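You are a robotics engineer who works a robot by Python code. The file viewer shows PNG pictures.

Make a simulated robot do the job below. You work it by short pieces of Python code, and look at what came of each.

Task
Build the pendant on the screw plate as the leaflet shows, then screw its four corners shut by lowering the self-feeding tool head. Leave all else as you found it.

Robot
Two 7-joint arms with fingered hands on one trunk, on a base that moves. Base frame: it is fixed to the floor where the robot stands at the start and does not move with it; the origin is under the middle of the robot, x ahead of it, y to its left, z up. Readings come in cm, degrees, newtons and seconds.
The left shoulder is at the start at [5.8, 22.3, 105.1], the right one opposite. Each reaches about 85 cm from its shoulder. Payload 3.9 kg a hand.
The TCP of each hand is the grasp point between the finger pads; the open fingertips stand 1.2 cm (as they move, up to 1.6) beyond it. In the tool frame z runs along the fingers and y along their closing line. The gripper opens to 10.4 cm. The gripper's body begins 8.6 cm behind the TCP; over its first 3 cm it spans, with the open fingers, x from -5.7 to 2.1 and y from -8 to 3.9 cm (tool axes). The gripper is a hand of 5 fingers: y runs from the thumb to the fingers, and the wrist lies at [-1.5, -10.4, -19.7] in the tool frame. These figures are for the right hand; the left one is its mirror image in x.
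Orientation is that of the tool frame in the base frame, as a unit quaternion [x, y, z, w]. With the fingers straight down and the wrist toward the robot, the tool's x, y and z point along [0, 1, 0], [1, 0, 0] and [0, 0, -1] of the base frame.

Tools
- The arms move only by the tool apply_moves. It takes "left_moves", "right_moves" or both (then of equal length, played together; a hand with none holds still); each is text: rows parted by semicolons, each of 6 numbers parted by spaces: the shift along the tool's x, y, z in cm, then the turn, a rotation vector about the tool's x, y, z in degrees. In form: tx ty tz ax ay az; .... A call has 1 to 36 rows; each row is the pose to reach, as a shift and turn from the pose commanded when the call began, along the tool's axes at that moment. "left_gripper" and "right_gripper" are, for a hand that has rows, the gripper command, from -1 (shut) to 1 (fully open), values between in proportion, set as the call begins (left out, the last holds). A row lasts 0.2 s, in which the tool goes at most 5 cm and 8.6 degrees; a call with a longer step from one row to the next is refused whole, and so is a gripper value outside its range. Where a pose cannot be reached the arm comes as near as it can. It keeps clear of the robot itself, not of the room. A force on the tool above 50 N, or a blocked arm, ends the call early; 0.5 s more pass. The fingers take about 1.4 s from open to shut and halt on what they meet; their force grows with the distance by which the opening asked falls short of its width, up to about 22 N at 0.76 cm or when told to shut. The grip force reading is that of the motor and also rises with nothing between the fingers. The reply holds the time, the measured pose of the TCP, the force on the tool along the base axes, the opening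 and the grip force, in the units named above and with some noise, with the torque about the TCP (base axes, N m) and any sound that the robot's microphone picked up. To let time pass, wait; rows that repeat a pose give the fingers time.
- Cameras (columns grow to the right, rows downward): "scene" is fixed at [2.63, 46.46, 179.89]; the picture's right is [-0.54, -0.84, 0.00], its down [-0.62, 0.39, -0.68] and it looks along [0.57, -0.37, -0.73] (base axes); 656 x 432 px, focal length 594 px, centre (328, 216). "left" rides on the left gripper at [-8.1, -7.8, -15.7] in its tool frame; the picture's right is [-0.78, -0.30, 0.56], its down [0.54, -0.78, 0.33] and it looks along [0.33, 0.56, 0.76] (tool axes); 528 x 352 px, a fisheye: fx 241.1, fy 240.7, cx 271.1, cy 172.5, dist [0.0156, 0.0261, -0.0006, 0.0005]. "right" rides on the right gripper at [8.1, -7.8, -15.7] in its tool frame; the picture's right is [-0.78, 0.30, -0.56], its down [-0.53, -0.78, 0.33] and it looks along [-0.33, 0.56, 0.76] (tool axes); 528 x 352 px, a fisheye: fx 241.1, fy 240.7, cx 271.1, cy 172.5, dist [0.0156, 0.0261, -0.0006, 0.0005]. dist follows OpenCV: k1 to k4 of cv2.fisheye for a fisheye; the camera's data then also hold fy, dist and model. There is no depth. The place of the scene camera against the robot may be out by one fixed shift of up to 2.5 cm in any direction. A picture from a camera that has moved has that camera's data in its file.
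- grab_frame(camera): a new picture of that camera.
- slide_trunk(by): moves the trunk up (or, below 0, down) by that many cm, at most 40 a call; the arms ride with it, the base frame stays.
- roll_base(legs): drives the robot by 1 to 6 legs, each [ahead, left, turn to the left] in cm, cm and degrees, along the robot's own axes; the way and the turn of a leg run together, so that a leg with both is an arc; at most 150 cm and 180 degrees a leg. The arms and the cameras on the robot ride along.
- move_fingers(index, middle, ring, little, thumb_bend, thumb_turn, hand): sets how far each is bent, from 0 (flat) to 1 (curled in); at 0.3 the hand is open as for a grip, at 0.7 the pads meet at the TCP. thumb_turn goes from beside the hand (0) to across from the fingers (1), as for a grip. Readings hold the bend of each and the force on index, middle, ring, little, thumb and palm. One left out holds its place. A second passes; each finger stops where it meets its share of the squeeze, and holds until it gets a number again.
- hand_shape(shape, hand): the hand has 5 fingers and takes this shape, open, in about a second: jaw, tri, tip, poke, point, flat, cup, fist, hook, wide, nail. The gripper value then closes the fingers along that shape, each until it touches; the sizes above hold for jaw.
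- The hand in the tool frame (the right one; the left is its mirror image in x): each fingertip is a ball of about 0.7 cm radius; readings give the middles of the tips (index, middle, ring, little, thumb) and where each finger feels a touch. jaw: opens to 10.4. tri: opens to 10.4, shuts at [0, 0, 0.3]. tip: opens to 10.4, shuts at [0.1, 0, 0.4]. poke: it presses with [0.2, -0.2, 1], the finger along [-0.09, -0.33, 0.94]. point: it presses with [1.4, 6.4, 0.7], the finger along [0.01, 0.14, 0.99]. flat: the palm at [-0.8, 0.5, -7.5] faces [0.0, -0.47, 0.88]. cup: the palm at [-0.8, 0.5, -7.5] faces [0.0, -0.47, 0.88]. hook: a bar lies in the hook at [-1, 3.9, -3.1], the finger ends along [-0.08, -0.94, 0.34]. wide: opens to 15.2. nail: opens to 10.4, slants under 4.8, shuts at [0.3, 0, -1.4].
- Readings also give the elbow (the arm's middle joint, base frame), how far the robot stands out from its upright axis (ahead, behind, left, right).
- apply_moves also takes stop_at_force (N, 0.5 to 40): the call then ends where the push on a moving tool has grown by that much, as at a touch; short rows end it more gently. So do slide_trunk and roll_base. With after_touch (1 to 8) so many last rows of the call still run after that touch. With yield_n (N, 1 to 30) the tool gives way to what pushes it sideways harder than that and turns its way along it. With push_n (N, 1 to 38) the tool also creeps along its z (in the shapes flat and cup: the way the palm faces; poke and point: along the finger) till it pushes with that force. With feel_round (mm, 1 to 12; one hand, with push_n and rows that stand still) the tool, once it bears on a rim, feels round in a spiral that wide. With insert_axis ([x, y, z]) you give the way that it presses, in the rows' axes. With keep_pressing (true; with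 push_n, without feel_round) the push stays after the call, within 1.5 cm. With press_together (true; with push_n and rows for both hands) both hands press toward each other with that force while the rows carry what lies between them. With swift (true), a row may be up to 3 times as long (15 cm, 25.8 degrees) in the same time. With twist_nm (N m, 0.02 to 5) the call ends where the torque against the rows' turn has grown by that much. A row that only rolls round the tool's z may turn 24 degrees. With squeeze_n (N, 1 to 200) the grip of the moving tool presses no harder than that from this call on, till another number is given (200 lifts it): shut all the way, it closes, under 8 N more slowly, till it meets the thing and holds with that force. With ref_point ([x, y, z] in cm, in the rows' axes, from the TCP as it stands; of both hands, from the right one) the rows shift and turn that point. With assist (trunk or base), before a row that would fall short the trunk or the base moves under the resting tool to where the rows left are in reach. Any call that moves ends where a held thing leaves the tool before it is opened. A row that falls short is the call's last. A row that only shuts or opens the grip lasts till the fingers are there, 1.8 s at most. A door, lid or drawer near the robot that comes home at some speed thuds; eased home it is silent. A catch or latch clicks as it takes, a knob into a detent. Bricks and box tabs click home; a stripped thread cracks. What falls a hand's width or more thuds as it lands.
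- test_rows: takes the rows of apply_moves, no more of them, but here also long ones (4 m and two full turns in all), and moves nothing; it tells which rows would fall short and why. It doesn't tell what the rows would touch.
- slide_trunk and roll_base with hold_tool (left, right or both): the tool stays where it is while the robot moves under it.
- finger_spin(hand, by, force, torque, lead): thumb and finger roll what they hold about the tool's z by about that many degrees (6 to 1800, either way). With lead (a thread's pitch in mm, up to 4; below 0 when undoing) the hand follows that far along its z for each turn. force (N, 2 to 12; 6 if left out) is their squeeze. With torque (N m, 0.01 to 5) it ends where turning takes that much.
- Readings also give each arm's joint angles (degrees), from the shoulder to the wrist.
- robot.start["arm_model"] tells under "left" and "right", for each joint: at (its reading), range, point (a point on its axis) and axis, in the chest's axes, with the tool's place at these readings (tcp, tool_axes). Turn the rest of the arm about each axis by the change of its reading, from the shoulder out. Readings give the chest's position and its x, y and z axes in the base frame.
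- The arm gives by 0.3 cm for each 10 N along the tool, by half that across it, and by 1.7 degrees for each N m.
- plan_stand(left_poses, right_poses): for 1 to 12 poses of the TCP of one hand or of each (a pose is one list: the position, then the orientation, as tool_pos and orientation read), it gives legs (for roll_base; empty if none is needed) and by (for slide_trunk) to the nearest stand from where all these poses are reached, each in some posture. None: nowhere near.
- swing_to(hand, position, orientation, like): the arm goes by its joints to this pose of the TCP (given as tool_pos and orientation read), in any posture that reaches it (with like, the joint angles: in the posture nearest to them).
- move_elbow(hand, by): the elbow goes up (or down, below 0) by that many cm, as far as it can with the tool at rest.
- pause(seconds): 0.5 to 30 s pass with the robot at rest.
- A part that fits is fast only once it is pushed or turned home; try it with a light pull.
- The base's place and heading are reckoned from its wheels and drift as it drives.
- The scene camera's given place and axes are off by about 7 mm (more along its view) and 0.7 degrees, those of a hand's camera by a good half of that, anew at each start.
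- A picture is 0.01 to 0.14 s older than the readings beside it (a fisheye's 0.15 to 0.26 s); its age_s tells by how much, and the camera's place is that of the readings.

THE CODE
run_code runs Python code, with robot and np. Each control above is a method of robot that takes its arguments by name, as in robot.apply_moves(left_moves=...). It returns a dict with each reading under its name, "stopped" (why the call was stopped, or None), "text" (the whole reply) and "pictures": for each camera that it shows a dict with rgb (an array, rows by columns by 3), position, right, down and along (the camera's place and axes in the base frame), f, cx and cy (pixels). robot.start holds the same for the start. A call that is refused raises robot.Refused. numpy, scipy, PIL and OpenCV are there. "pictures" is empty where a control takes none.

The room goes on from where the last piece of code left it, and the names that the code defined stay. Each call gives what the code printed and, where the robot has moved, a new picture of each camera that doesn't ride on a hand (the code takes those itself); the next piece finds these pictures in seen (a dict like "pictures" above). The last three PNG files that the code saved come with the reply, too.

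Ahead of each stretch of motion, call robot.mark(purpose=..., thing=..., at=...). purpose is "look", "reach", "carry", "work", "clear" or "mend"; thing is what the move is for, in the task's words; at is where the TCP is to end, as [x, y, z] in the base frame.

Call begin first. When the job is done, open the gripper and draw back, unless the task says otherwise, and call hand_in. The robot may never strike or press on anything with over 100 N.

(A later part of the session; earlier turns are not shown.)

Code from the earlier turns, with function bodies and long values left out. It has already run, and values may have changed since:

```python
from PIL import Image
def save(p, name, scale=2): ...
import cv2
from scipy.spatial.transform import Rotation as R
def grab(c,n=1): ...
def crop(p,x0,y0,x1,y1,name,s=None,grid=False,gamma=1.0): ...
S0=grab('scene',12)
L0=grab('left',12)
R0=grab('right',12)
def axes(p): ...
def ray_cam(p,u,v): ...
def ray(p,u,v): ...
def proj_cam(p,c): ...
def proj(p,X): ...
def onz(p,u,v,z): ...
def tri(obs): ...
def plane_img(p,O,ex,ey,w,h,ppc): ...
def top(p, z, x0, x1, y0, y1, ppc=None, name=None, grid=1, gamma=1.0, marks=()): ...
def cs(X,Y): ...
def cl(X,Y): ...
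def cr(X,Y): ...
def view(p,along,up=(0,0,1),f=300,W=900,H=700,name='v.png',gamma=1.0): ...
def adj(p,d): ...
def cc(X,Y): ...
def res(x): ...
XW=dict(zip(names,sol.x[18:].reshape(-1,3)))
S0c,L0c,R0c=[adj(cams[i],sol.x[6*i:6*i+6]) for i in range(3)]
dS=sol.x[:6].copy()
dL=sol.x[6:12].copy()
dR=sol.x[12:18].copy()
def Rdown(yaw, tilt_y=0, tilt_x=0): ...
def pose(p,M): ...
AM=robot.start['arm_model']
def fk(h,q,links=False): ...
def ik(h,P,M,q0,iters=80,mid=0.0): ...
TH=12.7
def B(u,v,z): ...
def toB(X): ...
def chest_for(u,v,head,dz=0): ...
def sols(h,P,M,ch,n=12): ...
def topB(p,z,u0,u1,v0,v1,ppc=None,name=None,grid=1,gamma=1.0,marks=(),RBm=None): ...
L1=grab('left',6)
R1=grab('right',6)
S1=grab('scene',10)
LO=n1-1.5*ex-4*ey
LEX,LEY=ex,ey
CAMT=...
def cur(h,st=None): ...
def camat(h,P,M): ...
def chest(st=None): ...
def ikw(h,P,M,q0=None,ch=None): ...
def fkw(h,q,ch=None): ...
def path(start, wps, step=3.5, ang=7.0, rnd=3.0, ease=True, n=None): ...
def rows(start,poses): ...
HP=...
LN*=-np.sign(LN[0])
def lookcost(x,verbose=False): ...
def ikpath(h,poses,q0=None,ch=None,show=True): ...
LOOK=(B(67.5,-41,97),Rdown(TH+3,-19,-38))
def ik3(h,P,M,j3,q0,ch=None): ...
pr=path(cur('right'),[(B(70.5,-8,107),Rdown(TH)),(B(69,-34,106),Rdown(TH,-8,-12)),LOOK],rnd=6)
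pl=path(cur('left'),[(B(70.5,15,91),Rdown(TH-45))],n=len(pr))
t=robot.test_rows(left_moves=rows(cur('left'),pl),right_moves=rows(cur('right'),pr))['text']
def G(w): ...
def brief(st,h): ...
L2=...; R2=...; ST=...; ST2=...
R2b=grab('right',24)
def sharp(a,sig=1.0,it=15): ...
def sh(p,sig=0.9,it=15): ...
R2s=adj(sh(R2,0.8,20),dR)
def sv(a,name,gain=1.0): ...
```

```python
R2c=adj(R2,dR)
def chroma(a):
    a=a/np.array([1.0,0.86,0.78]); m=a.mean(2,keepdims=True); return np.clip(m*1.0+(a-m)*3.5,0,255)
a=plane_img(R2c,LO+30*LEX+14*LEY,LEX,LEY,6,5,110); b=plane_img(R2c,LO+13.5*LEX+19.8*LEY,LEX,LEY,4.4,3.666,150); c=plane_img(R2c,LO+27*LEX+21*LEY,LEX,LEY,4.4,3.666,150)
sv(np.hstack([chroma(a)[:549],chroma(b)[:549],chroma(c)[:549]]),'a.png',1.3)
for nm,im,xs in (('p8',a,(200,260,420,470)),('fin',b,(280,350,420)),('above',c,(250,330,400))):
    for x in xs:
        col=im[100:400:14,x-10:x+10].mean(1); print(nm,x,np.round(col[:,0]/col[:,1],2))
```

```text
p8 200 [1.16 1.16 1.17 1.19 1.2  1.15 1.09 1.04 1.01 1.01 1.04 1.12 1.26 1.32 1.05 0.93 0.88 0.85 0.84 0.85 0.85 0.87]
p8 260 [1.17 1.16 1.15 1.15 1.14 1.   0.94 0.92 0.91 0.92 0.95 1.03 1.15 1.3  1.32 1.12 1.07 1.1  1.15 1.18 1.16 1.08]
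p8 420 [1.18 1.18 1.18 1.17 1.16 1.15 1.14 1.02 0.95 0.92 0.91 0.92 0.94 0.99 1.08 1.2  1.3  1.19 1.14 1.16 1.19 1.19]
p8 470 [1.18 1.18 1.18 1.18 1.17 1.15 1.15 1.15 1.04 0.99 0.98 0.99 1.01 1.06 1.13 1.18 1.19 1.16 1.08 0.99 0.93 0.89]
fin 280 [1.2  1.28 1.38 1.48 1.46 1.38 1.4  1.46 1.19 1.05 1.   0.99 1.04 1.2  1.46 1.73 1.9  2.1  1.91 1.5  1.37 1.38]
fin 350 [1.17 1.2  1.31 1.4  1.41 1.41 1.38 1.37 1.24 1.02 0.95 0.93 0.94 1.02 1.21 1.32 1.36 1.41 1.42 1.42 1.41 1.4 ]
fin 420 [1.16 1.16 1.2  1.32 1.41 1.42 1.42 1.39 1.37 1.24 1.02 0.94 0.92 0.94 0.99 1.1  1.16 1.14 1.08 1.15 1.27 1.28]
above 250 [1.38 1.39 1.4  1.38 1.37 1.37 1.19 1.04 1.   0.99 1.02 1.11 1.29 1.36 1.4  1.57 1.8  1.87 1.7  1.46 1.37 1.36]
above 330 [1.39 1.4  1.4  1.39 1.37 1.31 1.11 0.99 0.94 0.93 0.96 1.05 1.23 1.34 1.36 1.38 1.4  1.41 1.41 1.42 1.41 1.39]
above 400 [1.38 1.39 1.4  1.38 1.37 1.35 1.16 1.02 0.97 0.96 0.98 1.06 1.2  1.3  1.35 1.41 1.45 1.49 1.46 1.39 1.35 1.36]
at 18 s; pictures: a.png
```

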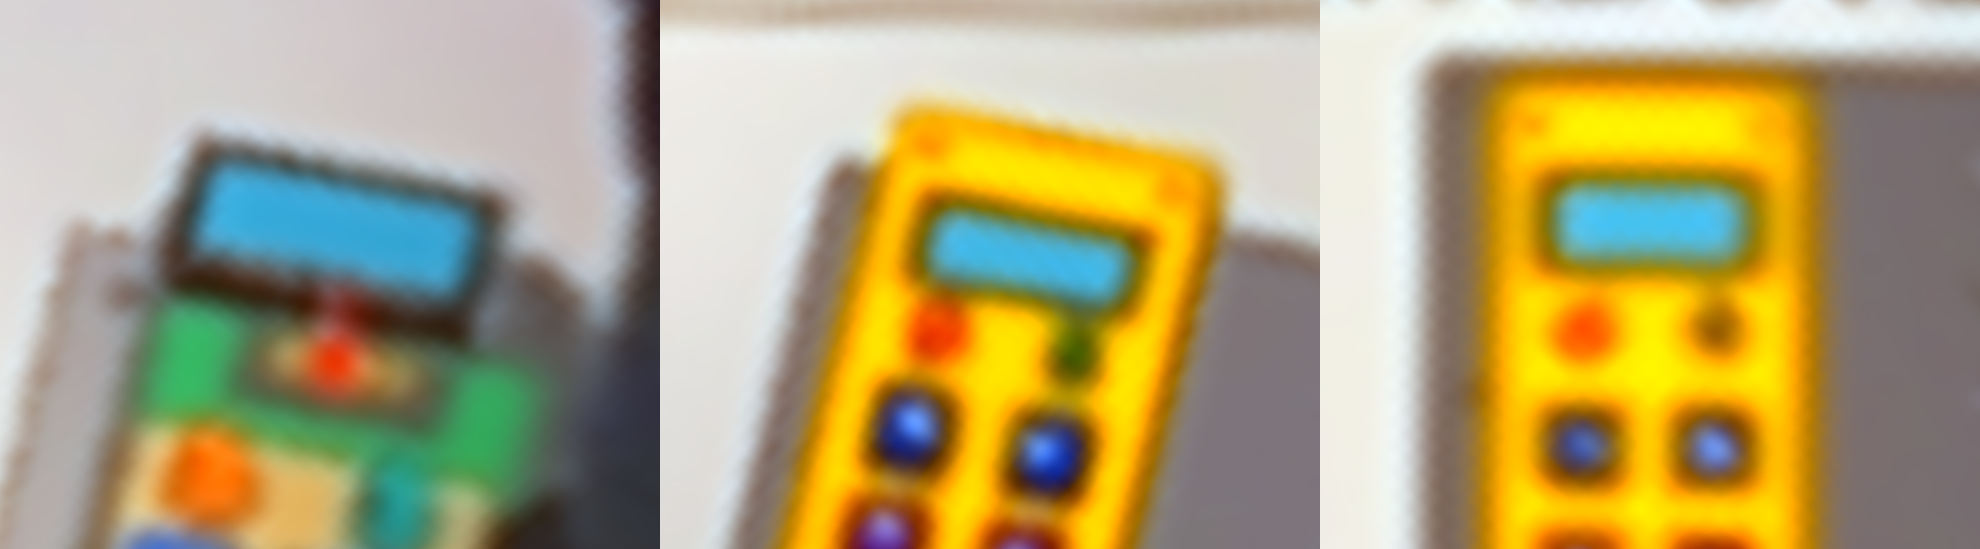

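```python
def grab(c,n=6):
    acc=0; ps=[]; As=[]
    for i in range(n):
        p=robot.grab_frame(camera=c)['pictures'][c]
        acc=acc+p['rgb'].astype(np.float32); ps.append(p['position']); As.append(axes(p))
    p=dict(p); p['rgb']=np.clip(acc/n,0,255).astype(np.uint8); p['rgbf']=acc/n; p['cam']=c
    p['position']=np.mean(ps,0); U,_,Vt=np.linalg.svd(np.mean(As,0)); p['right'],p['down'],p['along']=U@Vt
    p['sd']=(np.std(ps,0),np.std(As,0).mean())
    return p
L2n=grab('left',10); print(L2n['sd'],L2n['position']-L2['position'],L2n['along']-L2['along']); L2=L2n
for p,c in ((S0,'scene'),(S1,'scene'),(L0,'left'),(L1,'left'),(R0,'right'),(R1,'right'),(R2,'right')): p['cam']=c
FE={'dark':lambda a:-a.mean(2),'bright':lambda a:a.min(2),'noty':lambda a:-(a[...,0]+a[...,1])/2,
    'orange':lambda a:a[...,0]-a[...,1],'teal':lambda a:a[...,2],'brass':lambda a:a[...,0]-a[...,2],'grey':lambda a:a.mean(2)}
def find(p,X,rad,ft,size,ppc=40,thr=0.5):
    X=np.array(X,float)
    for it in range(3):
        uv=proj(p,X)
        H,W=p['rgb'].shape[:2]
        if not(5<uv[0]<W-5 and 5<uv[1]<H-5): return None
        if 'dist' in p and np.hypot(uv[0]-p['cx'],uv[1]-p['cy'])>268: return None
        a=plane_img(p,X+B(rad,rad,0),B(0,-1,0),B(-1,0,0),2*rad,2*rad,ppc); f=FE[ft](a); n=f.shape[0]
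        yy,xx=np.mgrid[:n,:n]; rr=np.hypot(xx-n/2+.5,yy-n/2+.5)/ppc
        bg=np.median(f[(rr>rad*0.85)&(rr<rad*1.1)]); pk=np.percentile(f[rr<max(size/2,0.3)*1.2],92 if size>0.6 else 98)
        if pk-bg<9: return None
        m=(f>bg+thr*(pk-bg)).astype(np.uint8); k,lab,stt,cen=cv2.connectedComponentsWithStats(m)
        c=[i for i in range(1,k) if stt[i,4]>0.15*(size*ppc)**2]
        if not c: return None
        i=min(c,key=lambda i:np.hypot(*(cen[i]-n/2)))
        X=X+B(rad-(cen[i][1]+.5)/ppc,rad-(cen[i][0]+.5)/ppc,0)
    x,y,w,h,ar=stt[i]
    if x==0 or y==0 or x+w>=n or y+h>=n: return None
    s=np.sqrt(ar)/ppc
    if not 0.55*size<s<max(1.5*size,size+0.4): return None
    return proj(p,X),X,s,a
LM={}
def lm(name,u,v,z,rad,ft,size): LM[name]=dict(X=B(u,v,z),rad=rad,ft=ft,size=size)
for i,u in enumerate((84.48,86.8,89.1,94.3,96.6,98.9)):
    for j,v in enumerate((9.85,7.65,5.45)): lm('h%d%d'%(i,j),u,v,88.88,0.65,'dark',0.3)
lm('cNL',83.35,11.25,88.88,0.5,'dark',0.26); lm('cNR',83.4,-4.79,88.88,0.5,'dark',0.26); lm('cFL',100.1,11.3,88.88,0.5,'dark',0.26); lm('cFR',100.1,-4.7,88.88,0.5,'dark',0.26)
for i,v in enumerate((2.2,-0.25,-2.7,-5.2)):
    for j,u in enumerate((68.9,66.35)): lm('cs%d%d'%(i,j),u,v,82.42,1.25,'noty',1.45)
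for k in ('covA','covB','covC','covD'): lm(k,*toB(XW[k]),0.5,'noty',0.33)
for k in ('covR1','covR2'): lm(k,*toB(XW[k]),0.85,'noty',0.75)
lm('pcbgreen',75.69,23.2,81.3,0.58,'bright',0.65); lm('pcbred',73.17,23.14,81.3,0.6,'teal',0.7)
lm('pcbor',73.0,32.9,81.3,0.8,'orange',0.8); lm('pcbteal',75.55,32.95,81.3,0.8,'teal',0.7)
for k in ('kblack','kpurp1','kpurp2'): lm(k,*toB(XW[k]),0.7,'bright',0.55)
lm('kwhite',*toB(XW['kwhite']),0.58,'dark',0.5)
def cx7(X,Y): return (100+X/7-.5,290+Y/7-.5)
S1c=adj(S1,dS)
for k,xy,rad,ft,size,z in (('kgreen',(847,374),0.7,'bright',0.65,83.0),('kblue1',(936,460),0.7,'bright',0.6,83.0),('kred',(260,872),0.7,'bright',0.7,83.0)):
    lm(k,*toB(onz(S1c,*cx7(*xy),z)),rad,ft,size)
lm('kblue2',*toB(onz(S0c,*cs(1080,62),83.0)),0.7,'bright',0.55)
for i,pr_ in enumerate((((512,662),(571,731)),((589,594),(648,660)),((665,527),(724,591)),((739,462),(800,524)))):
    for j,xy in enumerate(pr_): lm('g%d%d'%(i,j),*toB(onz(S1c,*cx7(*xy),82.1)),1.15,'noty',1.15)
for k,xy,s_,rd in (('gr0',(440,725),0.7,0.8),('gr1',(499,795),0.7,0.8),('gp0',(505,728),0.45,0.6),('gp1',(657,592),0.45,0.6)): lm(k,*toB(onz(S1c,*cx7(*xy),82.1)),rd,'noty',s_)
lm('hp1',*toB(XW['hp1']),0.55,'bright',0.4); lm('hp2',*toB(XW['hp2']),0.55,'bright',0.4)
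for k,xy in (('hsFL',(538,436)),('hsNL',(608,505)),('hsFR',(846,204)),('hsNR',(920,265))): lm(k,*toB(onz(S0c,*cs(*xy),83.0)),0.45,'dark',0.3)
lm('wash1',*toB(onz(S0c,*cs(192,449),80.6)),0.9,'bright',0.6); lm('wash2',*toB(onz(S0c,*cs(36,284),80.6)),0.9,'bright',0.6)
VIEWS={'S0':S0,'S1':S1,'L0':L0,'R0':R0,'L1':L1,'R1':R1,'L2':L2}
CAL={'scene':dS.copy(),'left':dL.copy(),'right':dR.copy()}; DRIFT=np.zeros(3)
def shiftcam(p,d):
    q=dict(p); Rz=R.from_euler('z',d[2],degrees=True).as_matrix(); c=B(27,8,0)
    q['position']=Rz@(p['position']-c)+c+[d[0],d[1],0]; q['right'],q['down'],q['along']=axes(p)@Rz.T; return q
def cal(p): return adj(p,CAL[p['cam']])
for vn in ('L1','R1','L2'):
    p=cal(VIEWS[vn]); out=[]
    for k in ('pcbor','pcbgreen','kred','kpurp1','covB','cs00','cs31','covR1','h11','cNR','g00','g31'):
        f=find(p,LM[k]['X'],LM[k]['rad']*1.0,LM[k]['ft'],LM[k]['size'])
        if f: out.append((k,np.round(toB(f[1]-LM[k]['X'])[:2],2).tolist()))
    print(vn,out)
topB(cal(L2),82.42,62,80,-14,22,name='a.png',marks=[toB(l['X']) for l in LM.values()])
topB(cal(R1),88.88,81,103,-8,14,name='b.png',marks=[toB(l['X']) for l in LM.values()])
```

```text
(array([0., 0., 0.]), np.float64(3.1032275514696216e-17)) [-0.  0.  0.] [-0.  0.  0.]
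L1 [('pcbor', [-0.52, -0.06]), ('pcbgreen', [-0.51, -0.04]), ('kred', [-0.49, -0.1]), ('kpurp1', [-0.6, -0.08]), ('g00', [-0.64, -0.05])]
R1 [('pcbgreen', [-0.44, -0.16]), ('kpurp1', [-0.56, -0.14]), ('covB', [-0.43, -0.01]), ('cs00', [-0.34, 0.05]), ('covR1', [-0.36, 0.1]), ('cNR', [-0.54, 0.03])]
L2 [('pcbgreen', [-0.76, -0.18]), ('cs00', [-0.71, -0.11]), ('cs31', [-0.81, -0.14]), ('covR1', [-0.68, -0.19]), ('g00', [-0.87, -0.11]), ('g31', [-1.1, 0.28])]
at 18 s; pictures: a.png, b.png
```

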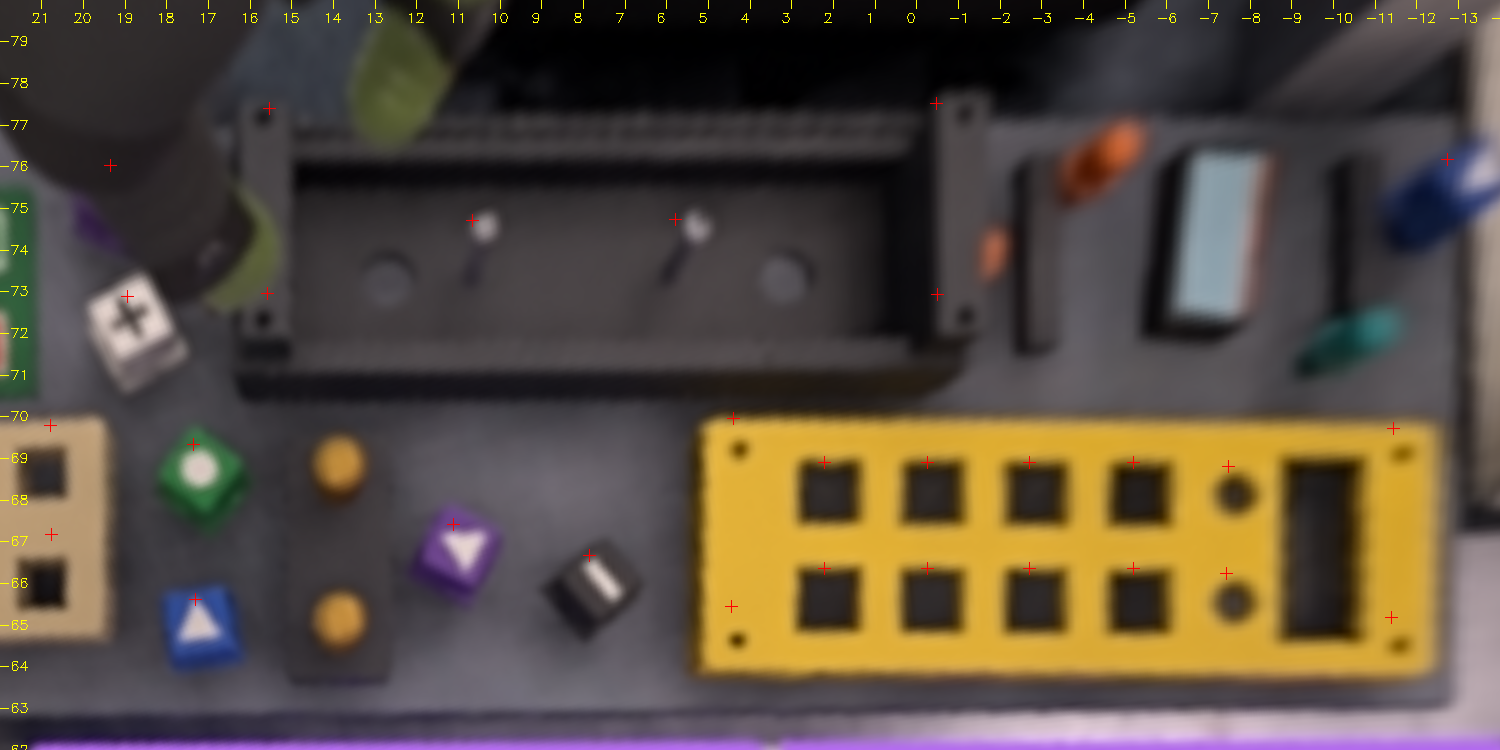

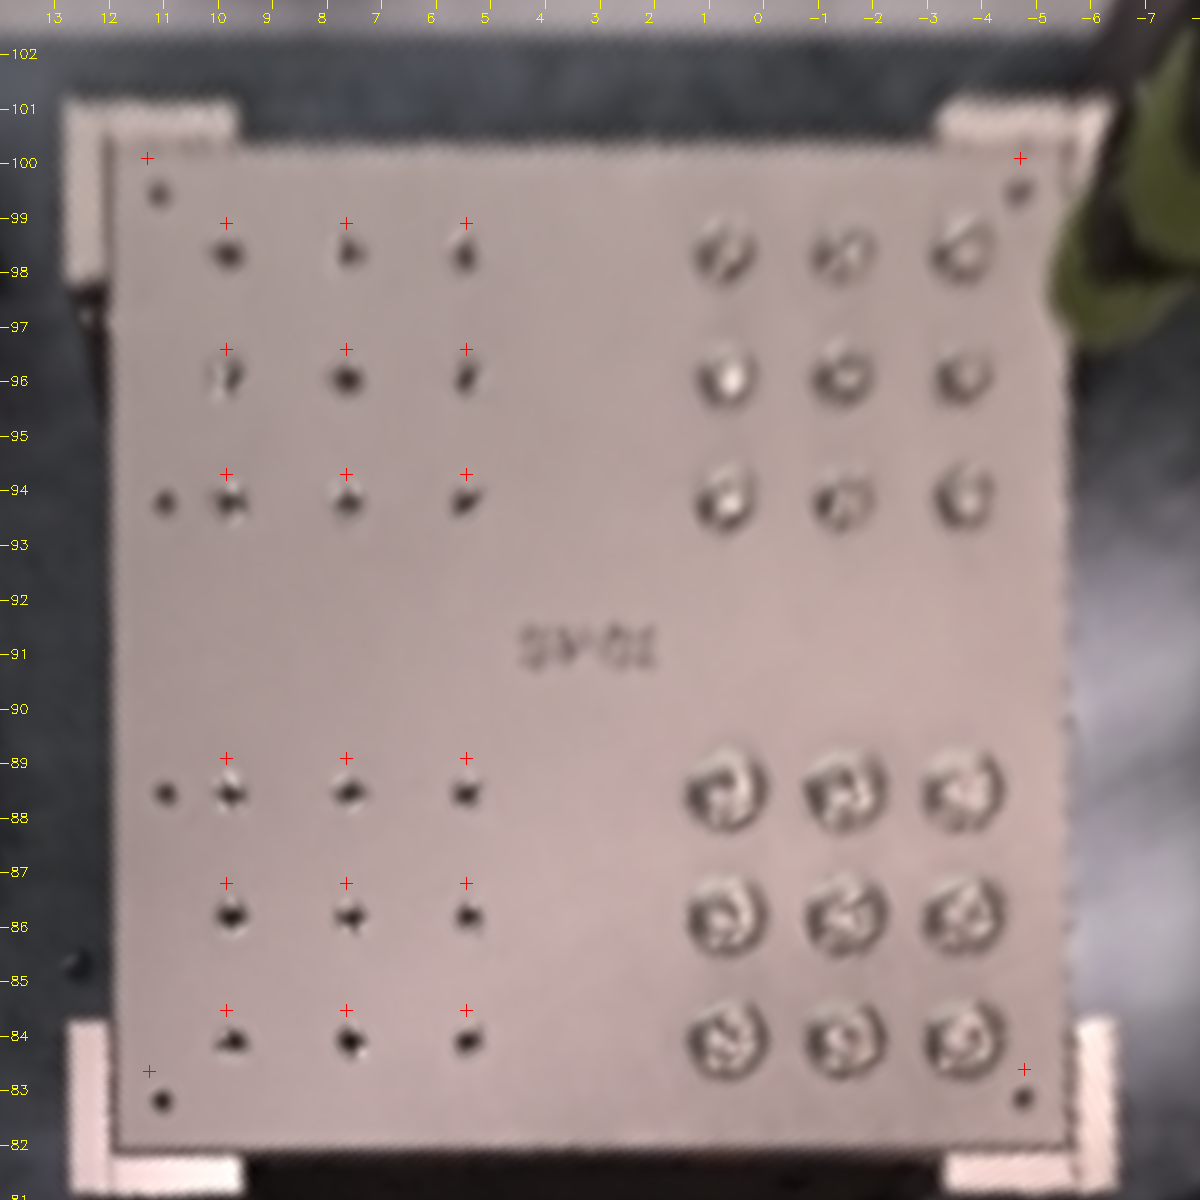

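```python
from scipy.sparse import lil_matrix
OLD={'L0','R0'}; OBS={}; VD={}
def vcam(vn,own=True):
    p=cal(VIEWS[vn])
    if vn in OLD: p=shiftcam(p,DRIFT)
    if own and vn in VD: p=adj(p,VD[vn])
    return p
def detect(vn,names=None,tol=0.35,off=(0,0,0)):
    p=vcam(vn); o={}
    for k,l in LM.items():
        if names is not None and k not in names: continue
        if names is None and l.get('gone'): continue
        f=find(p,l['X']+B(*off),l['rad'],l['ft'],l['size'])
        if f and np.linalg.norm(f[1]-l['X']-B(*off))<tol: o[k]=f[0]
    OBS[vn]=o; return len(o)
for vn in ('S0','S1','L0','R0'): detect(vn,tol=0.5)
detect('L1',off=(-0.55,-0.06,0),tol=0.5); detect('R1',off=(-0.5,-0.05,0),tol=0.5); detect('L2',off=(-0.75,-0.12,0),tol=0.5)
print({k:len(v) for k,v in OBS.items()})
for l in LM.values(): l['X']=l['X']+B(-0.55,-0.05,0)
DRIFT=np.r_[B(-0.55,-0.05,0)[:2],0]; CAL['scene'][:3]+=axes(S0)@B(-0.55,-0.05,0)
ZPRI={}   # name -> (z, sigma) from touches
def BA(verbose=True,sp=0.04,sa=0.07):
    global DRIFT
    vns=list(OBS); names=[k for k in LM if sum(k in OBS[v] for v in vns)>=2]; ni={k:i for i,k in enumerate(names)}
    hv=[v for v in vns if VIEWS[v]['cam']!='scene']
    o0=21+6*len(hv)
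    x0=np.r_[CAL['scene'],CAL['left'],CAL['right'],DRIFT,np.concatenate([VD.get(v,np.zeros(6)) for v in hv]),np.concatenate([LM[k]['X'] for k in names])]
    ci={'scene':0,'left':6,'right':12}
    data=[(v,[k for k in OBS[v] if k in ni]) for v in vns]
    data=[(v,ks,np.array([ni[k] for k in ks]),np.array([OBS[v][k] for k in ks]),np.array([0.45 if k[0]=='h' or k[:4]=='wash' else 0.25 for k in ks])[:,None]) for v,ks in data if ks]
    zp=[k for k in ZPRI if k in ni]
    def f(x):
        X=x[o0:].reshape(-1,3); out=[]
        for v,ks,idx,uv,sg in data:
            c=VIEWS[v]['cam']; p=adj(VIEWS[v],x[ci[c]:ci[c]+6])
            if v in OLD: p=shiftcam(p,x[18:21])
            if c!='scene': j=21+6*hv.index(v); p=adj(p,x[j:j+6])
            out.append(((proj(p,X[idx])-uv)/sg).ravel())
        pri=np.r_[x[:3]/1.5,x[3:6]/0.6,x[6:9]/0.25,x[9:12]/0.3,x[12:15]/0.25,x[15:18]/0.3,x[18:21]/1.0,(x[21:o0].reshape(-1,6)/[sp,sp,sp,sa,sa,sa]).ravel()]
        return np.r_[np.concatenate(out),pri,[(X[ni[k],2]-ZPRI[k][0])/ZPRI[k][1] for k in zp]]
    nr=len(f(x0)); Sp=lil_matrix((nr,len(x0)),dtype=int); r=0
    for v,ks,idx,uv,sg in data:
        c=VIEWS[v]['cam']; n=2*len(ks); Sp[r:r+n,ci[c]:ci[c]+6]=1
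        if v in OLD: Sp[r:r+n,18:21]=1
        if c!='scene': j=21+6*hv.index(v); Sp[r:r+n,j:j+6]=1
        for a,i in enumerate(idx): Sp[r+2*a:r+2*a+2,o0+3*i:o0+3*i+3]=1
        r+=n
    nobs=r
    for i in range(o0): Sp[r+i,i]=1
    for a,k in enumerate(zp): Sp[r+o0+a,o0+3*ni[k]+2]=1
    from scipy.optimize._numdiff import approx_derivative, group_columns
    grp=group_columns(Sp); x=x0.copy()
    for it in range(8):
        e=f(x); J=approx_derivative(f,x,method='2-point',abs_step=1e-5,sparsity=(Sp,grp)).toarray()
        w=np.ones(nr); w[:nobs]=1/(1+(e[:nobs]/2)**2)
        Hs=J.T@(J*w[:,None])+1e-4*np.eye(len(x)); x=x-np.linalg.solve(Hs,J.T@(w*e))
    e=f(x); sd=np.sqrt(np.diag(np.linalg.inv(Hs)))
    CAL['scene'],CAL['left'],CAL['right'],DRIFT=x[:6],x[6:12],x[12:18],x[18:21]
    for i,v in enumerate(hv): VD[v]=x[21+6*i:27+6*i]
    for k in names: LM[k]['X']=x[o0+3*ni[k]:o0+3*ni[k]+3]; LM[k]['sd']=sd[o0+3*ni[k]:o0+3*ni[k]+3]
    if verbose:
        for c in CAL: print(c,CAL[c],sd[ci[c]:ci[c]+6])
        print('drift',DRIFT); r=0
        for v,ks,idx,uv,sg in data:
            ee=e[r:r+2*len(ks)].reshape(-1,2)*sg; r+=2*len(ks)
            print(v,len(ks),'med px %.2f'%np.median(np.hypot(*ee.T)),VD.get(v),[k for k,a in zip(ks,ee) if np.hypot(*a)>1.2])
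BA()
for vn in VIEWS: detect(vn,tol=0.3)
BA()
for k,l in LM.items(): print(k,toB(l['X']),l.get('sd'),[v for v in OBS if k in OBS[v]])
```

```text
{'S0': 62, 'S1': 67, 'L0': 54, 'R0': 25, 'L1': 22, 'R1': 43, 'L2': 47}
scene [ 0.5  -0.27 -0.45 -0.3   0.25 -0.35] [0.26 0.33 0.41 0.16 0.16 0.14]
left [-0.06  0.25  0.14  0.12 -0.45  0.18] [0.13 0.13 0.17 0.15 0.11 0.15]
right [-0.   -0.09 -0.15  0.22 -0.   -0.21] [0.19 0.16 0.18 0.14 0.17 0.14]
drift [-0.6  -0.3   0.03]
S0 62 med px 0.06 None ['kblue1']
S1 67 med px 0.06 None []
L0 54 med px 0.10 [-0.    0.   -0.    0.   -0.01  0.  ] []
R0 25 med px 0.04 [ 0.    0.    0.01  0.01 -0.    0.01] []
L1 22 med px 0.06 [ 0.   -0.   -0.02  0.01 -0.02  0.01] []
R1 43 med px 0.07 [-0.   -0.   -0.01 -0.    0.   -0.02] []
L2 47 med px 0.08 [ 0.    0.    0.02 -0.    0.   -0.01] []
scene [ 0.51 -0.24 -0.45 -0.32  0.25 -0.36] [0.26 0.33 0.41 0.16 0.15 0.14]
left [-0.06  0.25  0.14  0.12 -0.46  0.18] [0.13 0.13 0.17 0.15 0.11 0.15]
right [-0.01 -0.09 -0.15  0.22 -0.01 -0.21] [0.19 0.16 0.18 0.14 0.17 0.14]
drift [-0.6  -0.3   0.04]
S0 62 med px 0.07 None ['kblue1']
S1 67 med px 0.06 None []
L0 56 med px 0.10 [-0.    0.   -0.01  0.   -0.01  0.01] []
R0 28 med px 0.05 [ 0.    0.    0.01  0.02 -0.    0.01] []
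L1 23 med px 0.07 [ 0.   -0.   -0.02  0.01 -0.02  0.01] []
R1 48 med px 0.08 [-0.   -0.   -0.01 -0.    0.   -0.02] []
L2 48 med px 0.08 [ 0.    0.    0.02 -0.01  0.   -0.01] []
h00 [83.88  9.78 88.6 ] [0.25 0.17 0.24] ['S0', 'S1', 'L0', 'R1']
h01 [83.89  7.61 88.61] [0.25 0.17 0.23] ['S0', 'S1', 'L0', 'R0', 'R1']
h02 [83.86  5.41 88.64] [0.26 0.18 0.23] ['S0', 'S1', 'L0', 'R0', 'R1', 'L2']
h10 [86.18  9.82 88.63] [0.26 0.17 0.23] ['S0', 'S1', 'L0', 'L1', 'R1']
h11 [86.17  7.6  88.62] [0.27 0.18 0.24] ['S0', 'S1', 'L0', 'R1']
h12 [86.18  5.4  88.64] [0.27 0.18 0.23] ['S0', 'S1', 'L0', 'R0', 'R1', 'L2']
h20 [88.46  9.82 88.61] [0.28 0.18 0.24] ['S0', 'S1', 'L0', 'R1']
h21 [88.48  7.6  88.61] [0.28 0.18 0.25] ['S0', 'S1', 'L0', 'R1']
h22 [88.41  5.44 88.68] [0.29 0.18 0.24] ['S0', 'S1', 'L0', 'R1', 'L2']
h30 [93.85  9.81 88.62] [0.31 0.19 0.25] ['S0', 'S1', 'L0', 'R1']
h31 [93.88  7.62 88.58] [0.32 0.19 0.26] ['S0', 'S1', 'L0', 'R1']
h32 [93.82  5.44 88.65] [0.32 0.2  0.25] ['S0', 'S1', 'L0', 'R1', 'L2']
h40 [96.26  9.8  88.56] [0.33 0.19 0.26] ['S0', 'S1', 'L0', 'R1']
h41 [96.13  7.66 88.62] [0.33 0.2  0.25] ['S0', 'S1', 'L0', 'R1', 'L2']
h42 [96.14  5.43 88.66] [0.34 0.2  0.25] ['S0', 'S1', 'L0', 'R1', 'L2']
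h50 [98.48  9.83 88.57] [0.35 0.2  0.26] ['S0', 'S1', 'R1', 'L2']
h51 [98.36  7.58 88.7 ] [0.36 0.2  0.26] ['S0', 'S1', 'R1', 'L2']
h52 [98.49  5.41 88.56] [0.36 0.21 0.25] ['S0', 'S1', 'L0', 'R1', 'L2']
cNL [82.75 11.07 88.64] [0.24 0.16 0.22] ['S0', 'S1', 'L0', 'L1', 'R1']
cNR [82.77 -4.88 88.68] [0.26 0.21 0.22] ['S0', 'S1', 'R0', 'R1', 'L2']
cFL [99.6  11.12 88.55] [0.33 0.19 0.24] ['S0', 'S1', 'R1', 'L2']
cFR [98.91 -4.5  89.41] [0.66 0.28 0.6 ] ['S0', 'S1', 'R1']
cs00 [68.28  2.19 82.06] [0.19 0.17 0.24] ['S0', 'S1', 'L0', 'R0', 'R1', 'L2']
cs01 [65.68  2.21 82.06] [0.18 0.17 0.24] ['S0', 'S1', 'L0', 'R0', 'R1', 'L2']
cs10 [68.26 -0.31 82.07] [0.2  0.18 0.24] ['S0', 'S1', 'L0', 'R0', 'R1', 'L2']
cs11 [65.66 -0.28 82.07] [0.19 0.18 0.24] ['S0', 'S1', 'L0', 'R0', 'R1', 'L2']
cs20 [68.23 -2.8  82.08] [0.2  0.19 0.24] ['S0', 'S1', 'L0', 'R0', 'R1', 'L2']
cs21 [65.63 -2.78 82.07] [0.19 0.19 0.24] ['S0', 'S1', 'L0', 'R0', 'L2']
cs30 [68.2  -5.29 82.09] [0.21 0.2  0.24] ['S0', 'S1', 'L0', 'R0', 'R1', 'L2']
cs31 [65.61 -5.27 82.09] [0.2  0.2  0.24] ['S0', 'S1', 'L0', 'R0', 'L2']
covA [69.3   4.37 82.08] [0.19 0.16 0.24] ['S0', 'S1', 'L0', 'R0', 'R1', 'L2']
covB [64.71  4.42 82.06] [0.18 0.16 0.24] ['S0', 'S1', 'L0', 'R0', 'R1', 'L2']
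covC [ 69.14 -11.58  82.12] [0.23 0.23 0.24] ['S0', 'S1', 'L0', 'R0', 'R1', 'L2']
covD [ 64.55 -11.56  82.1 ] [0.21 0.23 0.24] ['S0', 'L0', 'R0', 'L2']
covR1 [68.17 -7.59 82.1 ] [0.21 0.21 0.24] ['S0', 'S1', 'L0', 'R0', 'R1', 'L2']
covR2 [65.58 -7.57 82.1 ] [0.2  0.21 0.24] ['S0', 'S1', 'L0', 'R0', 'L2']
pcbgreen [75.08 23.23 80.97] [0.19 0.13 0.25] ['S0', 'S1', 'L0', 'L1', 'R1', 'L2']
pcbred [72.49 23.19 80.99] [0.18 0.12 0.25] ['S0', 'S1', 'L0', 'L1', 'R1', 'L2']
pcbor [72.37 32.97 80.94] [0.18 0.12 0.26] ['S0', 'S1', 'L0', 'L1']
pcbteal [74.97 33.01 80.96] [0.19 0.13 0.26] ['S0', 'S1', 'L0', 'L1', 'L2']
kblack [65.99  7.86 82.75] [0.17 0.15 0.24] ['S0', 'S1', 'L0', 'R0', 'R1', 'L2']
kpurp1 [75.31 19.35 82.74] [0.2  0.13 0.24] ['S0', 'S1', 'L0', 'R0', 'L1', 'R1']
kpurp2 [66.76 11.09 82.76] [0.17 0.14 0.24] ['S0', 'S1', 'L0', 'R0', 'R1', 'L2']
kwhite [72.17 18.98 82.75] [0.18 0.13 0.24] ['S0', 'S1', 'L0', 'L1', 'R1', 'L2']
kgreen [68.63 17.33 82.73] [0.17 0.12 0.24] ['S1', 'L0', 'R0', 'R1', 'L2']
kblue1 [64.97 17.37 82.67] [0.16 0.12 0.25] ['S0', 'S1', 'L0', 'L2']
kred [67.97 36.19 82.67] [0.15 0.12 0.27] ['S0', 'S1', 'L1']
kblue2 [ 75.48 -12.8   82.84] [0.25 0.24 0.24] ['S0', 'S1', 'R0', 'R1']
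g00 [68.53 28.47 81.88] [0.16 0.11 0.25] ['S0', 'S1', 'L0', 'L1', 'L2']
g01 [65.95 28.47 81.86] [0.15 0.11 0.26] ['S0', 'S1', 'L0', 'L1']
g10 [68.53 25.98 82.17] [0.16 0.11 0.25] ['S0', 'S1', 'L0', 'L1', 'L2']
g11 [65.93 25.99 82.16] [0.15 0.11 0.25] ['S0', 'S1', 'L0', 'L1', 'L2']
g20 [68.52 23.5  82.47] [0.16 0.11 0.25] ['S1', 'L0', 'L1', 'L2']
g21 [65.93 23.51 82.43] [0.15 0.11 0.25] ['S1', 'L0', 'L1', 'L2']
g30 [68.52 21.02 82.75] [0.17 0.12 0.25] ['S1', 'L0', 'L1', 'R1', 'L2']
g31 [65.91 21.02 82.74] [0.16 0.11 0.25] ['S1', 'L0', 'L2']
gr0 [68.54 30.74 81.62] [0.16 0.11 0.26] ['S0', 'S1', 'L0', 'L1']
gr1 [65.96 30.76 81.61] [0.15 0.11 0.26] ['S0', 'S1', 'L0', 'L1']
gp0 [67.25 29.66 81.74] [0.15 0.11 0.26] ['S0', 'S1', 'L0', 'L1']
gp1 [67.23 24.75 82.32] [0.16 0.11 0.25] ['S1', 'L0', 'L1', 'L2']
hp1 [74.02 10.67 83.12] [0.21 0.15 0.25] ['S0', 'S1', 'L0', 'R0', 'R1', 'L2']
hp2 [74.    5.76 83.12] [0.21 0.17 0.25] ['S0', 'S1', 'R0', 'R1', 'L2']
hsFL [76.31 15.79 83.46] [0.21 0.14 0.24] ['S0', 'S1', 'L0', 'R0', 'L1', 'R1', 'L2']
hsNL [71.71 15.78 83.47] [0.19 0.13 0.25] ['S0', 'S1', 'R0', 'R1', 'L2']
hsFR [76.33 -0.16 83.52] [0.24 0.19 0.26] ['S0', 'S1', 'R1', 'L2']
hsNR [71.73 -0.19 83.51] [0.21 0.18 0.24] ['S0', 'S1', 'R0', 'R1', 'L2']
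wash1 [87.8  24.94 80.29] [0.26 0.16 0.27] ['S0', 'S1', 'L1', 'R1', 'L2']
wash2 [99.4  24.94 80.56] [0.37 0.19 0.32] ['S0', 'S1', 'L0', 'L1']
at 18 s; pictures: none, as the robot has not moved
```

```python
del LM['cFR']
for v in OBS: OBS[v].pop('cFR',None)
BA(False,0.02,0.04)
def multi(ps,z,u0,u1,v0,v1,name,marks=(),W=1900,gamma=0.8,cols=None):
    cols=cols or len(ps); ppc=min(W/cols/(v1-v0),1200/np.ceil(len(ps)/cols)/(u1-u0))
    ims=[topB(p,z,u0,u1,v0,v1,ppc=ppc,marks=marks,gamma=gamma) for p in ps]
    while len(ims)%cols: ims.append(ims[0]*0)
    Image.fromarray(np.vstack([np.hstack(ims[i:i+cols]) for i in range(0,len(ims),cols)])).save(name)
multi([vcam(v) for v in ('S1','L0','R0','R1','L2')],82.95,63,71,12,16,'a.png',marks=[(68.75,14),(65.17,14)])
crop(sh(L2,1.0,10),215,140,345,270,'b.png',grid=10,gamma=0.7)
c=cal(L2); P_,M_=cur('left'); 
for t_ in (ST['left_fingertips'][0],ST['left_fingertips'][4],[0,0,0]): print(t_,proj(c,P_+M_@np.array(t_)),proj(L2,P_+M_@np.array(t_)))
print((L2['position']-P_)@M_)
```

```text
[0.07, 1.76, 0.34] [266.74 196.11] [268.01 199.6 ]
[0.0, -1.91, 0.3] [280.83 234.66] [281.98 237.99]
[0, 0, 0] [271.35 212.83] [272.57 216.32]
[ -8.24  -7.89 -15.8 ]
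at 18 s; pictures: a.png, b.png
```

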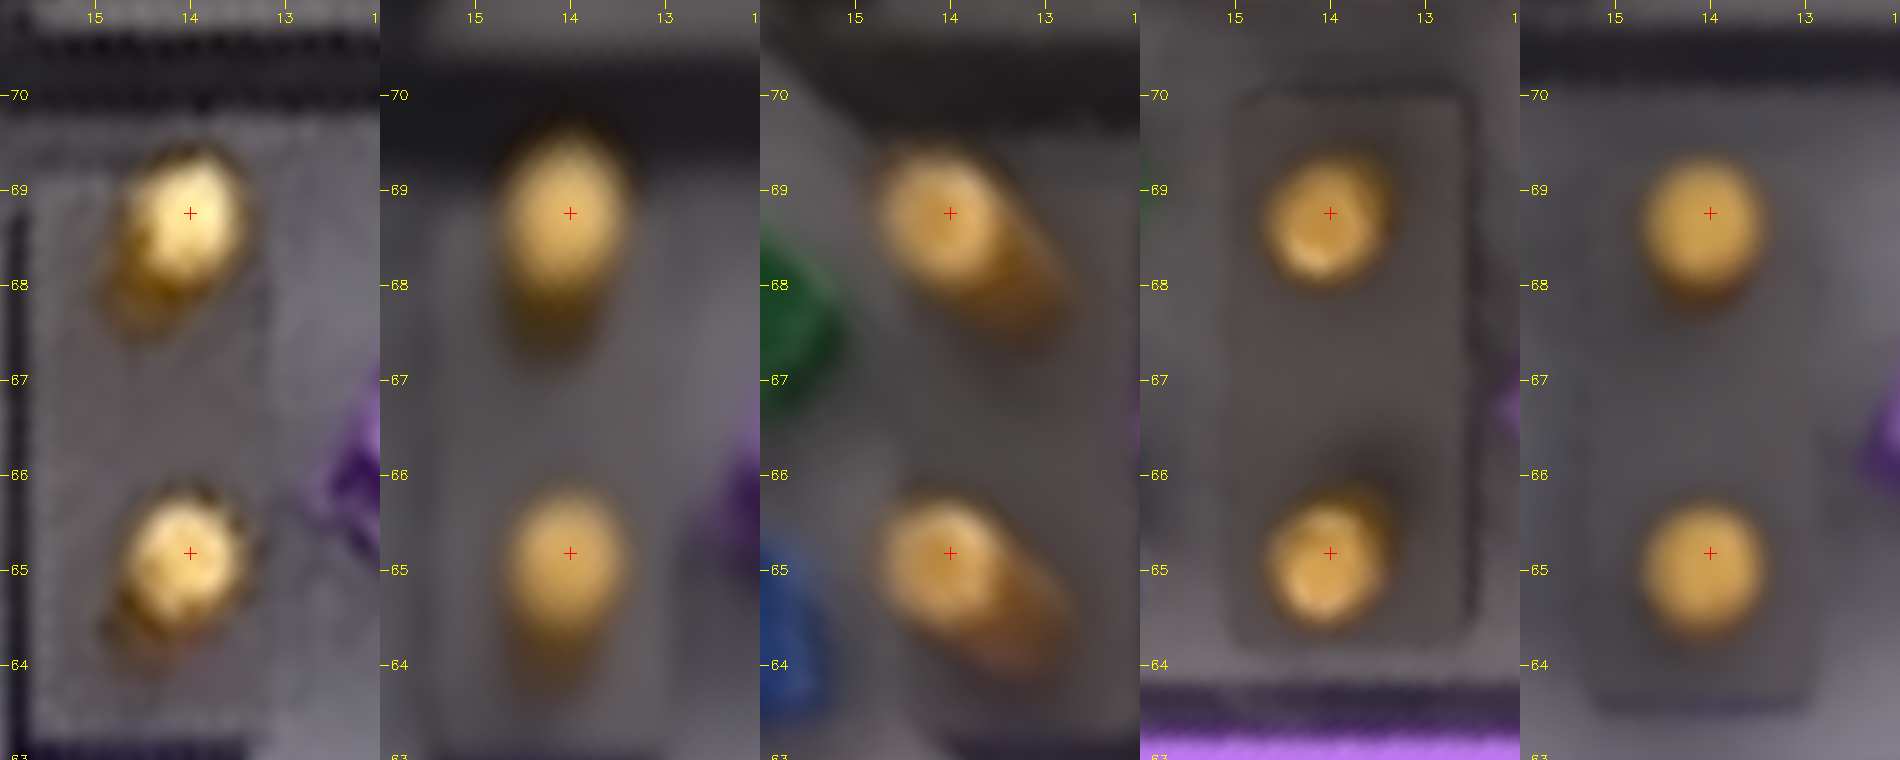

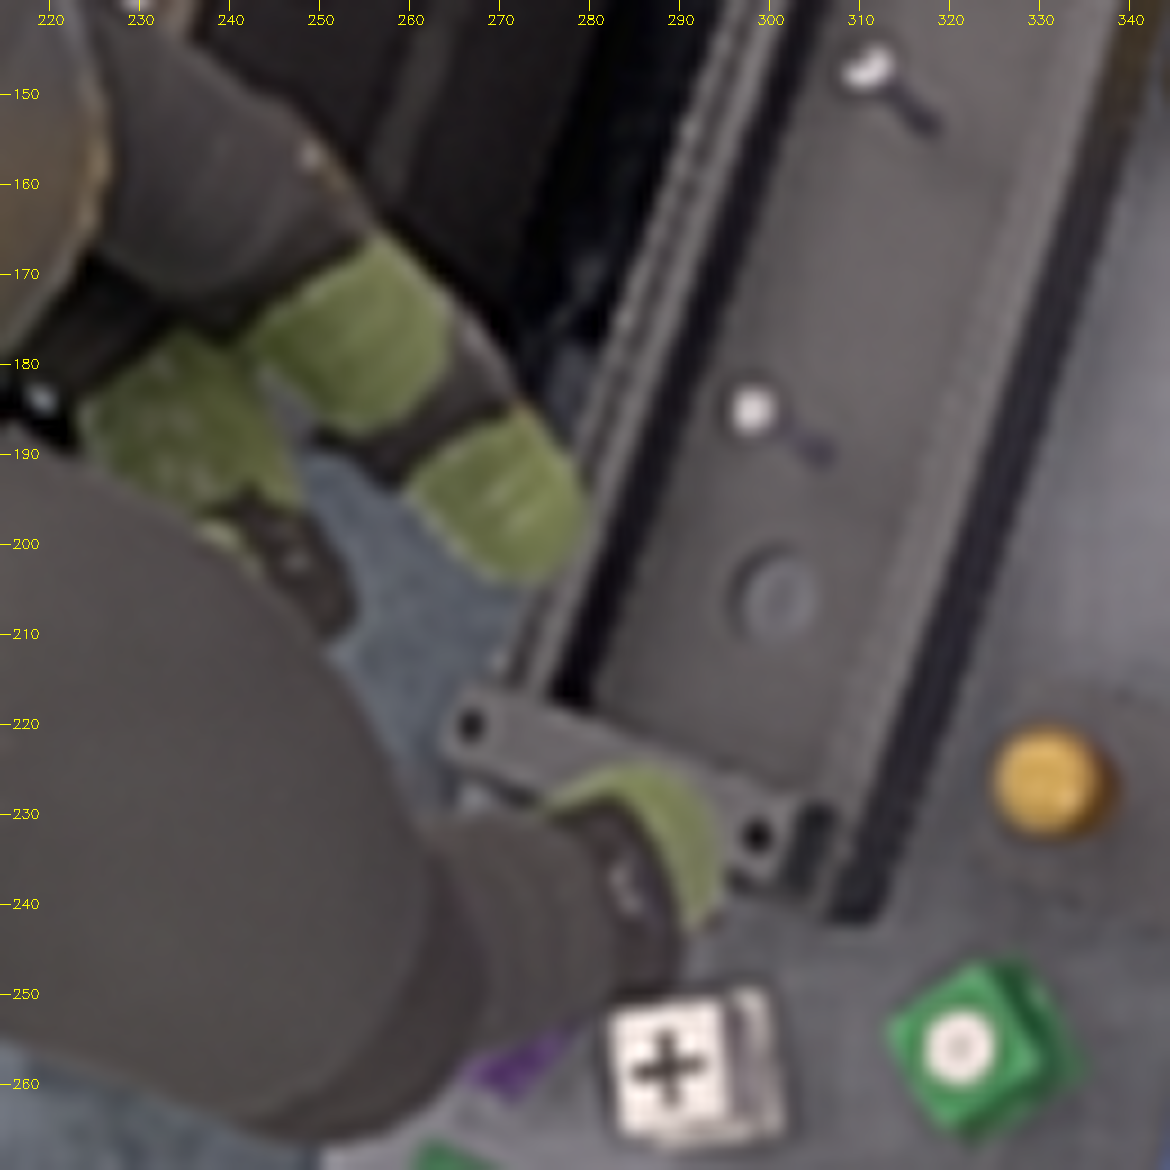

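```python
for i in range(4):
    ST=robot.pause(seconds=0.5); p=robot.grab_frame(camera='left')['pictures']['left']; P_,M_=cur('left')
    print(toB(P_),toB(p['position']),(p['position']-P_)@M_,np.degrees(R.from_matrix(CAMT['left'][1].T@axes(p)@M_).as_rotvec()),ST['chest position'],ST['left_contact_force'])
print(toB(L2['position']),toB(cur('left',ST2)[0]))
```

```text
[70.51 14.76 91.19] [ 59.13  14.39 107.  ] [ -8.25  -7.88 -15.79] [ 0.07 -0.23  0.07] [26.21, 13.13, 105.57] [0.8, 0.1, -0.3]
[70.51 14.75 91.18] [ 59.13  14.39 107.  ] [ -8.25  -7.88 -15.8 ] [ 0.07 -0.23  0.06] [26.21, 13.14, 105.57] [-0.2, 0.2, 0.5]
[70.51 14.75 91.18] [ 59.13  14.39 107.  ] [ -8.25  -7.88 -15.8 ] [ 0.07 -0.23  0.06] [26.21, 13.13, 105.57] [-0.4, -0.6, -0.5]
[70.51 14.75 91.18] [ 59.13  14.39 107.  ] [ -8.25  -7.88 -15.8 ] [ 0.07 -0.23  0.06] [26.21, 13.14, 105.57] [0.6, -0.3, 0.2]
[ 59.13  14.39 107.  ] [70.51 14.74 91.18]
at 20 s; pictures: scene
```

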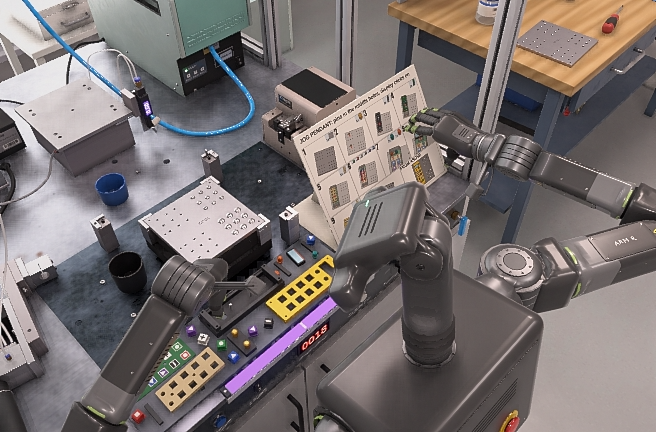

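```python
def mount(h,ps):
    out=[axes(p)@cur(h,s)[1] for p,s in ps]; U,_,Vt=np.linalg.svd(np.mean(out,0)); return U@Vt
A_l=mount('left',[(L0,robot.start),(L2,ST)]); A_r=mount('right',[(R0,robot.start),(R2,ST)])
A_l=(A_l+CAMT['left'][1]+CAMT['right'][1]*[[1,-1,-1],[-1,1,1],[-1,1,1]]+A_r*[[1,-1,-1],[-1,1,1],[-1,1,1]])/4
U,_,Vt=np.linalg.svd(A_l); A_l=U@Vt; A_r=A_l*[[1,-1,-1],[-1,1,1],[-1,1,1]]; print(np.round(A_l,4).tolist())
CAMT={'left':(np.array([-8.1,-7.8,-15.7]),A_l),'right':(np.array([8.1,-7.8,-15.7]),A_r)}
def tcp_of(p):
    t,A=CAMT[p['cam']]; M=axes(p).T@A; return p['position']-M@t,M
LAST={'left':L2,'right':R2}; LOG=[]
def now(h):
    p=grab(h,1); return tcp_of(p)
NV=[3]
def snap(h,n=5,add=True,tol=0.35):
    p=grab(h,n); LAST[h]=p; P,M=tcp_of(p); Pr,Mr=cur(h)
    yv=toB(M[:,1]); print(h,'true TCP',toB(P),'yaw %.2f'%np.degrees(np.arctan2(yv[1],yv[0])),'zax',np.round(toB(M[:,2]),4).tolist(),'reading-true',toB(Pr-P),np.degrees(toB(R.from_matrix(Mr@M.T).as_rotvec())))
    vn='%s%d'%(h[0].upper(),NV[0]); NV[0]+=1; VIEWS[vn]=p; p['vn']=vn
    if add: print(vn,'landmarks',detect(vn,tol=tol))
    return vn
def go(h,wps,step=3.5,ang=7.0,rnd=3.0,ease=True,n=None,grip=None,test=True,extra=(),**kw):
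    global ST
    s=now(h); ps=path(s,wps,step,ang,rnd,ease,n)+list(extra); rw=rows(s,ps)
    if test:
        t=robot.test_rows(**{h+'_moves':rw})['text']
        if not t.startswith('every'): print(t); raise RuntimeError('out of reach')
    if grip is not None: kw[h+'_gripper']=grip
    ST=robot.apply_moves(**{h+'_moves':rw},**kw); brief(ST,h)
    extra_txt=[l for l in ST['text'].split('\n') if not any(l.startswith(k) for k in ('time','left_','right_','trunk','robot x','stands','chest'))]
    if extra_txt: print(extra_txt)
    return ST
def mark(purpose,thing,X): robot.mark(purpose=purpose,thing=thing,at=[round(float(a),2) for a in X])
PIN=[B(68.65,14.08,82.95),B(65.05,14.08,82.95)]
mark('reach','pin',PIN[0])
go('left',[(PIN[0]+[0,0,1.9],Rdown(TH-45))],step=2.5)
v=snap('left'); BA(True,0.03,0.05)
crop(sh(VIEWS[v],1.0,10),235,160,345,270,'b.png',grid=10,gamma=0.7)
multi([vcam(x) for x in ('R1','L2',v)],82.95,63,71,11,17,'a.png',marks=[toB(PIN[0]),toB(PIN[1])])
```

```text
[[-0.7765, -0.2947, 0.557], [0.5339, -0.7771, 0.3332], [0.3346, 0.5561, 0.7608]]
left t 21.0 B [68.69 14.11 84.75] yaw -45.0 zax [-0. -0. -1.] F [0.26 0.25 0.  ] T [-0.02  0.02 -0.02] w 1.95 gf 0.1 ff [0.1, 0.0, 0.0, 0.1, 0.0, 0.0]
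   q [71.3, 42.4, -58.9, 129.5, 59.9, -79.8, 33.0] elbow [55.57 50.26 93.95] tips [0.07, 1.76, 0.34] [0.0, -1.91, 0.3] stopped: None
["left joints allow a turn about the tool's z of: [210.0, -120.0]"]
left true TCP [68.66 14.13 84.79] yaw -45.04 zax [-0.001, -0.0056, -1.0] reading-true [ 0.03 -0.02 -0.04] [ 0.07 -0.01  0.08]
L3 landmarks 20
scene [ 0.67 -0.51 -1.34 -0.33  0.25 -0.41] [0.24 0.31 0.31 0.14 0.15 0.13]
left [-0.13 -0.03  0.38  0.14 -0.4   0.13] [0.13 0.11 0.16 0.14 0.1  0.13]
right [ 0.36 -0.25  0.16  0.21 -0.11 -0.25] [0.17 0.15 0.16 0.13 0.16 0.13]
drift [-0.87 -0.48  0.03]
S0 61 med px 0.07 None ['kblue1']
S1 66 med px 0.07 None []
L0 56 med px 0.11 [ 0.    0.01  0.01  0.01 -0.01  0.01] []
R0 28 med px 0.05 [ 0.    0.01  0.01  0.02 -0.    0.01] []
L1 23 med px 0.08 [-0.01  0.   -0.01  0.    0.    0.  ] []
R1 47 med px 0.07 [ 0.01 -0.01 -0.01 -0.01 -0.   -0.01] []
L2 48 med px 0.10 [ 0.03  0.03  0.07  0.01 -0.02 -0.02] []
L3 20 med px 0.08 [-0.02 -0.04 -0.07 -0.02  0.02  0.01] []
at 21 s; pictures: scene, b.png, a.png
```

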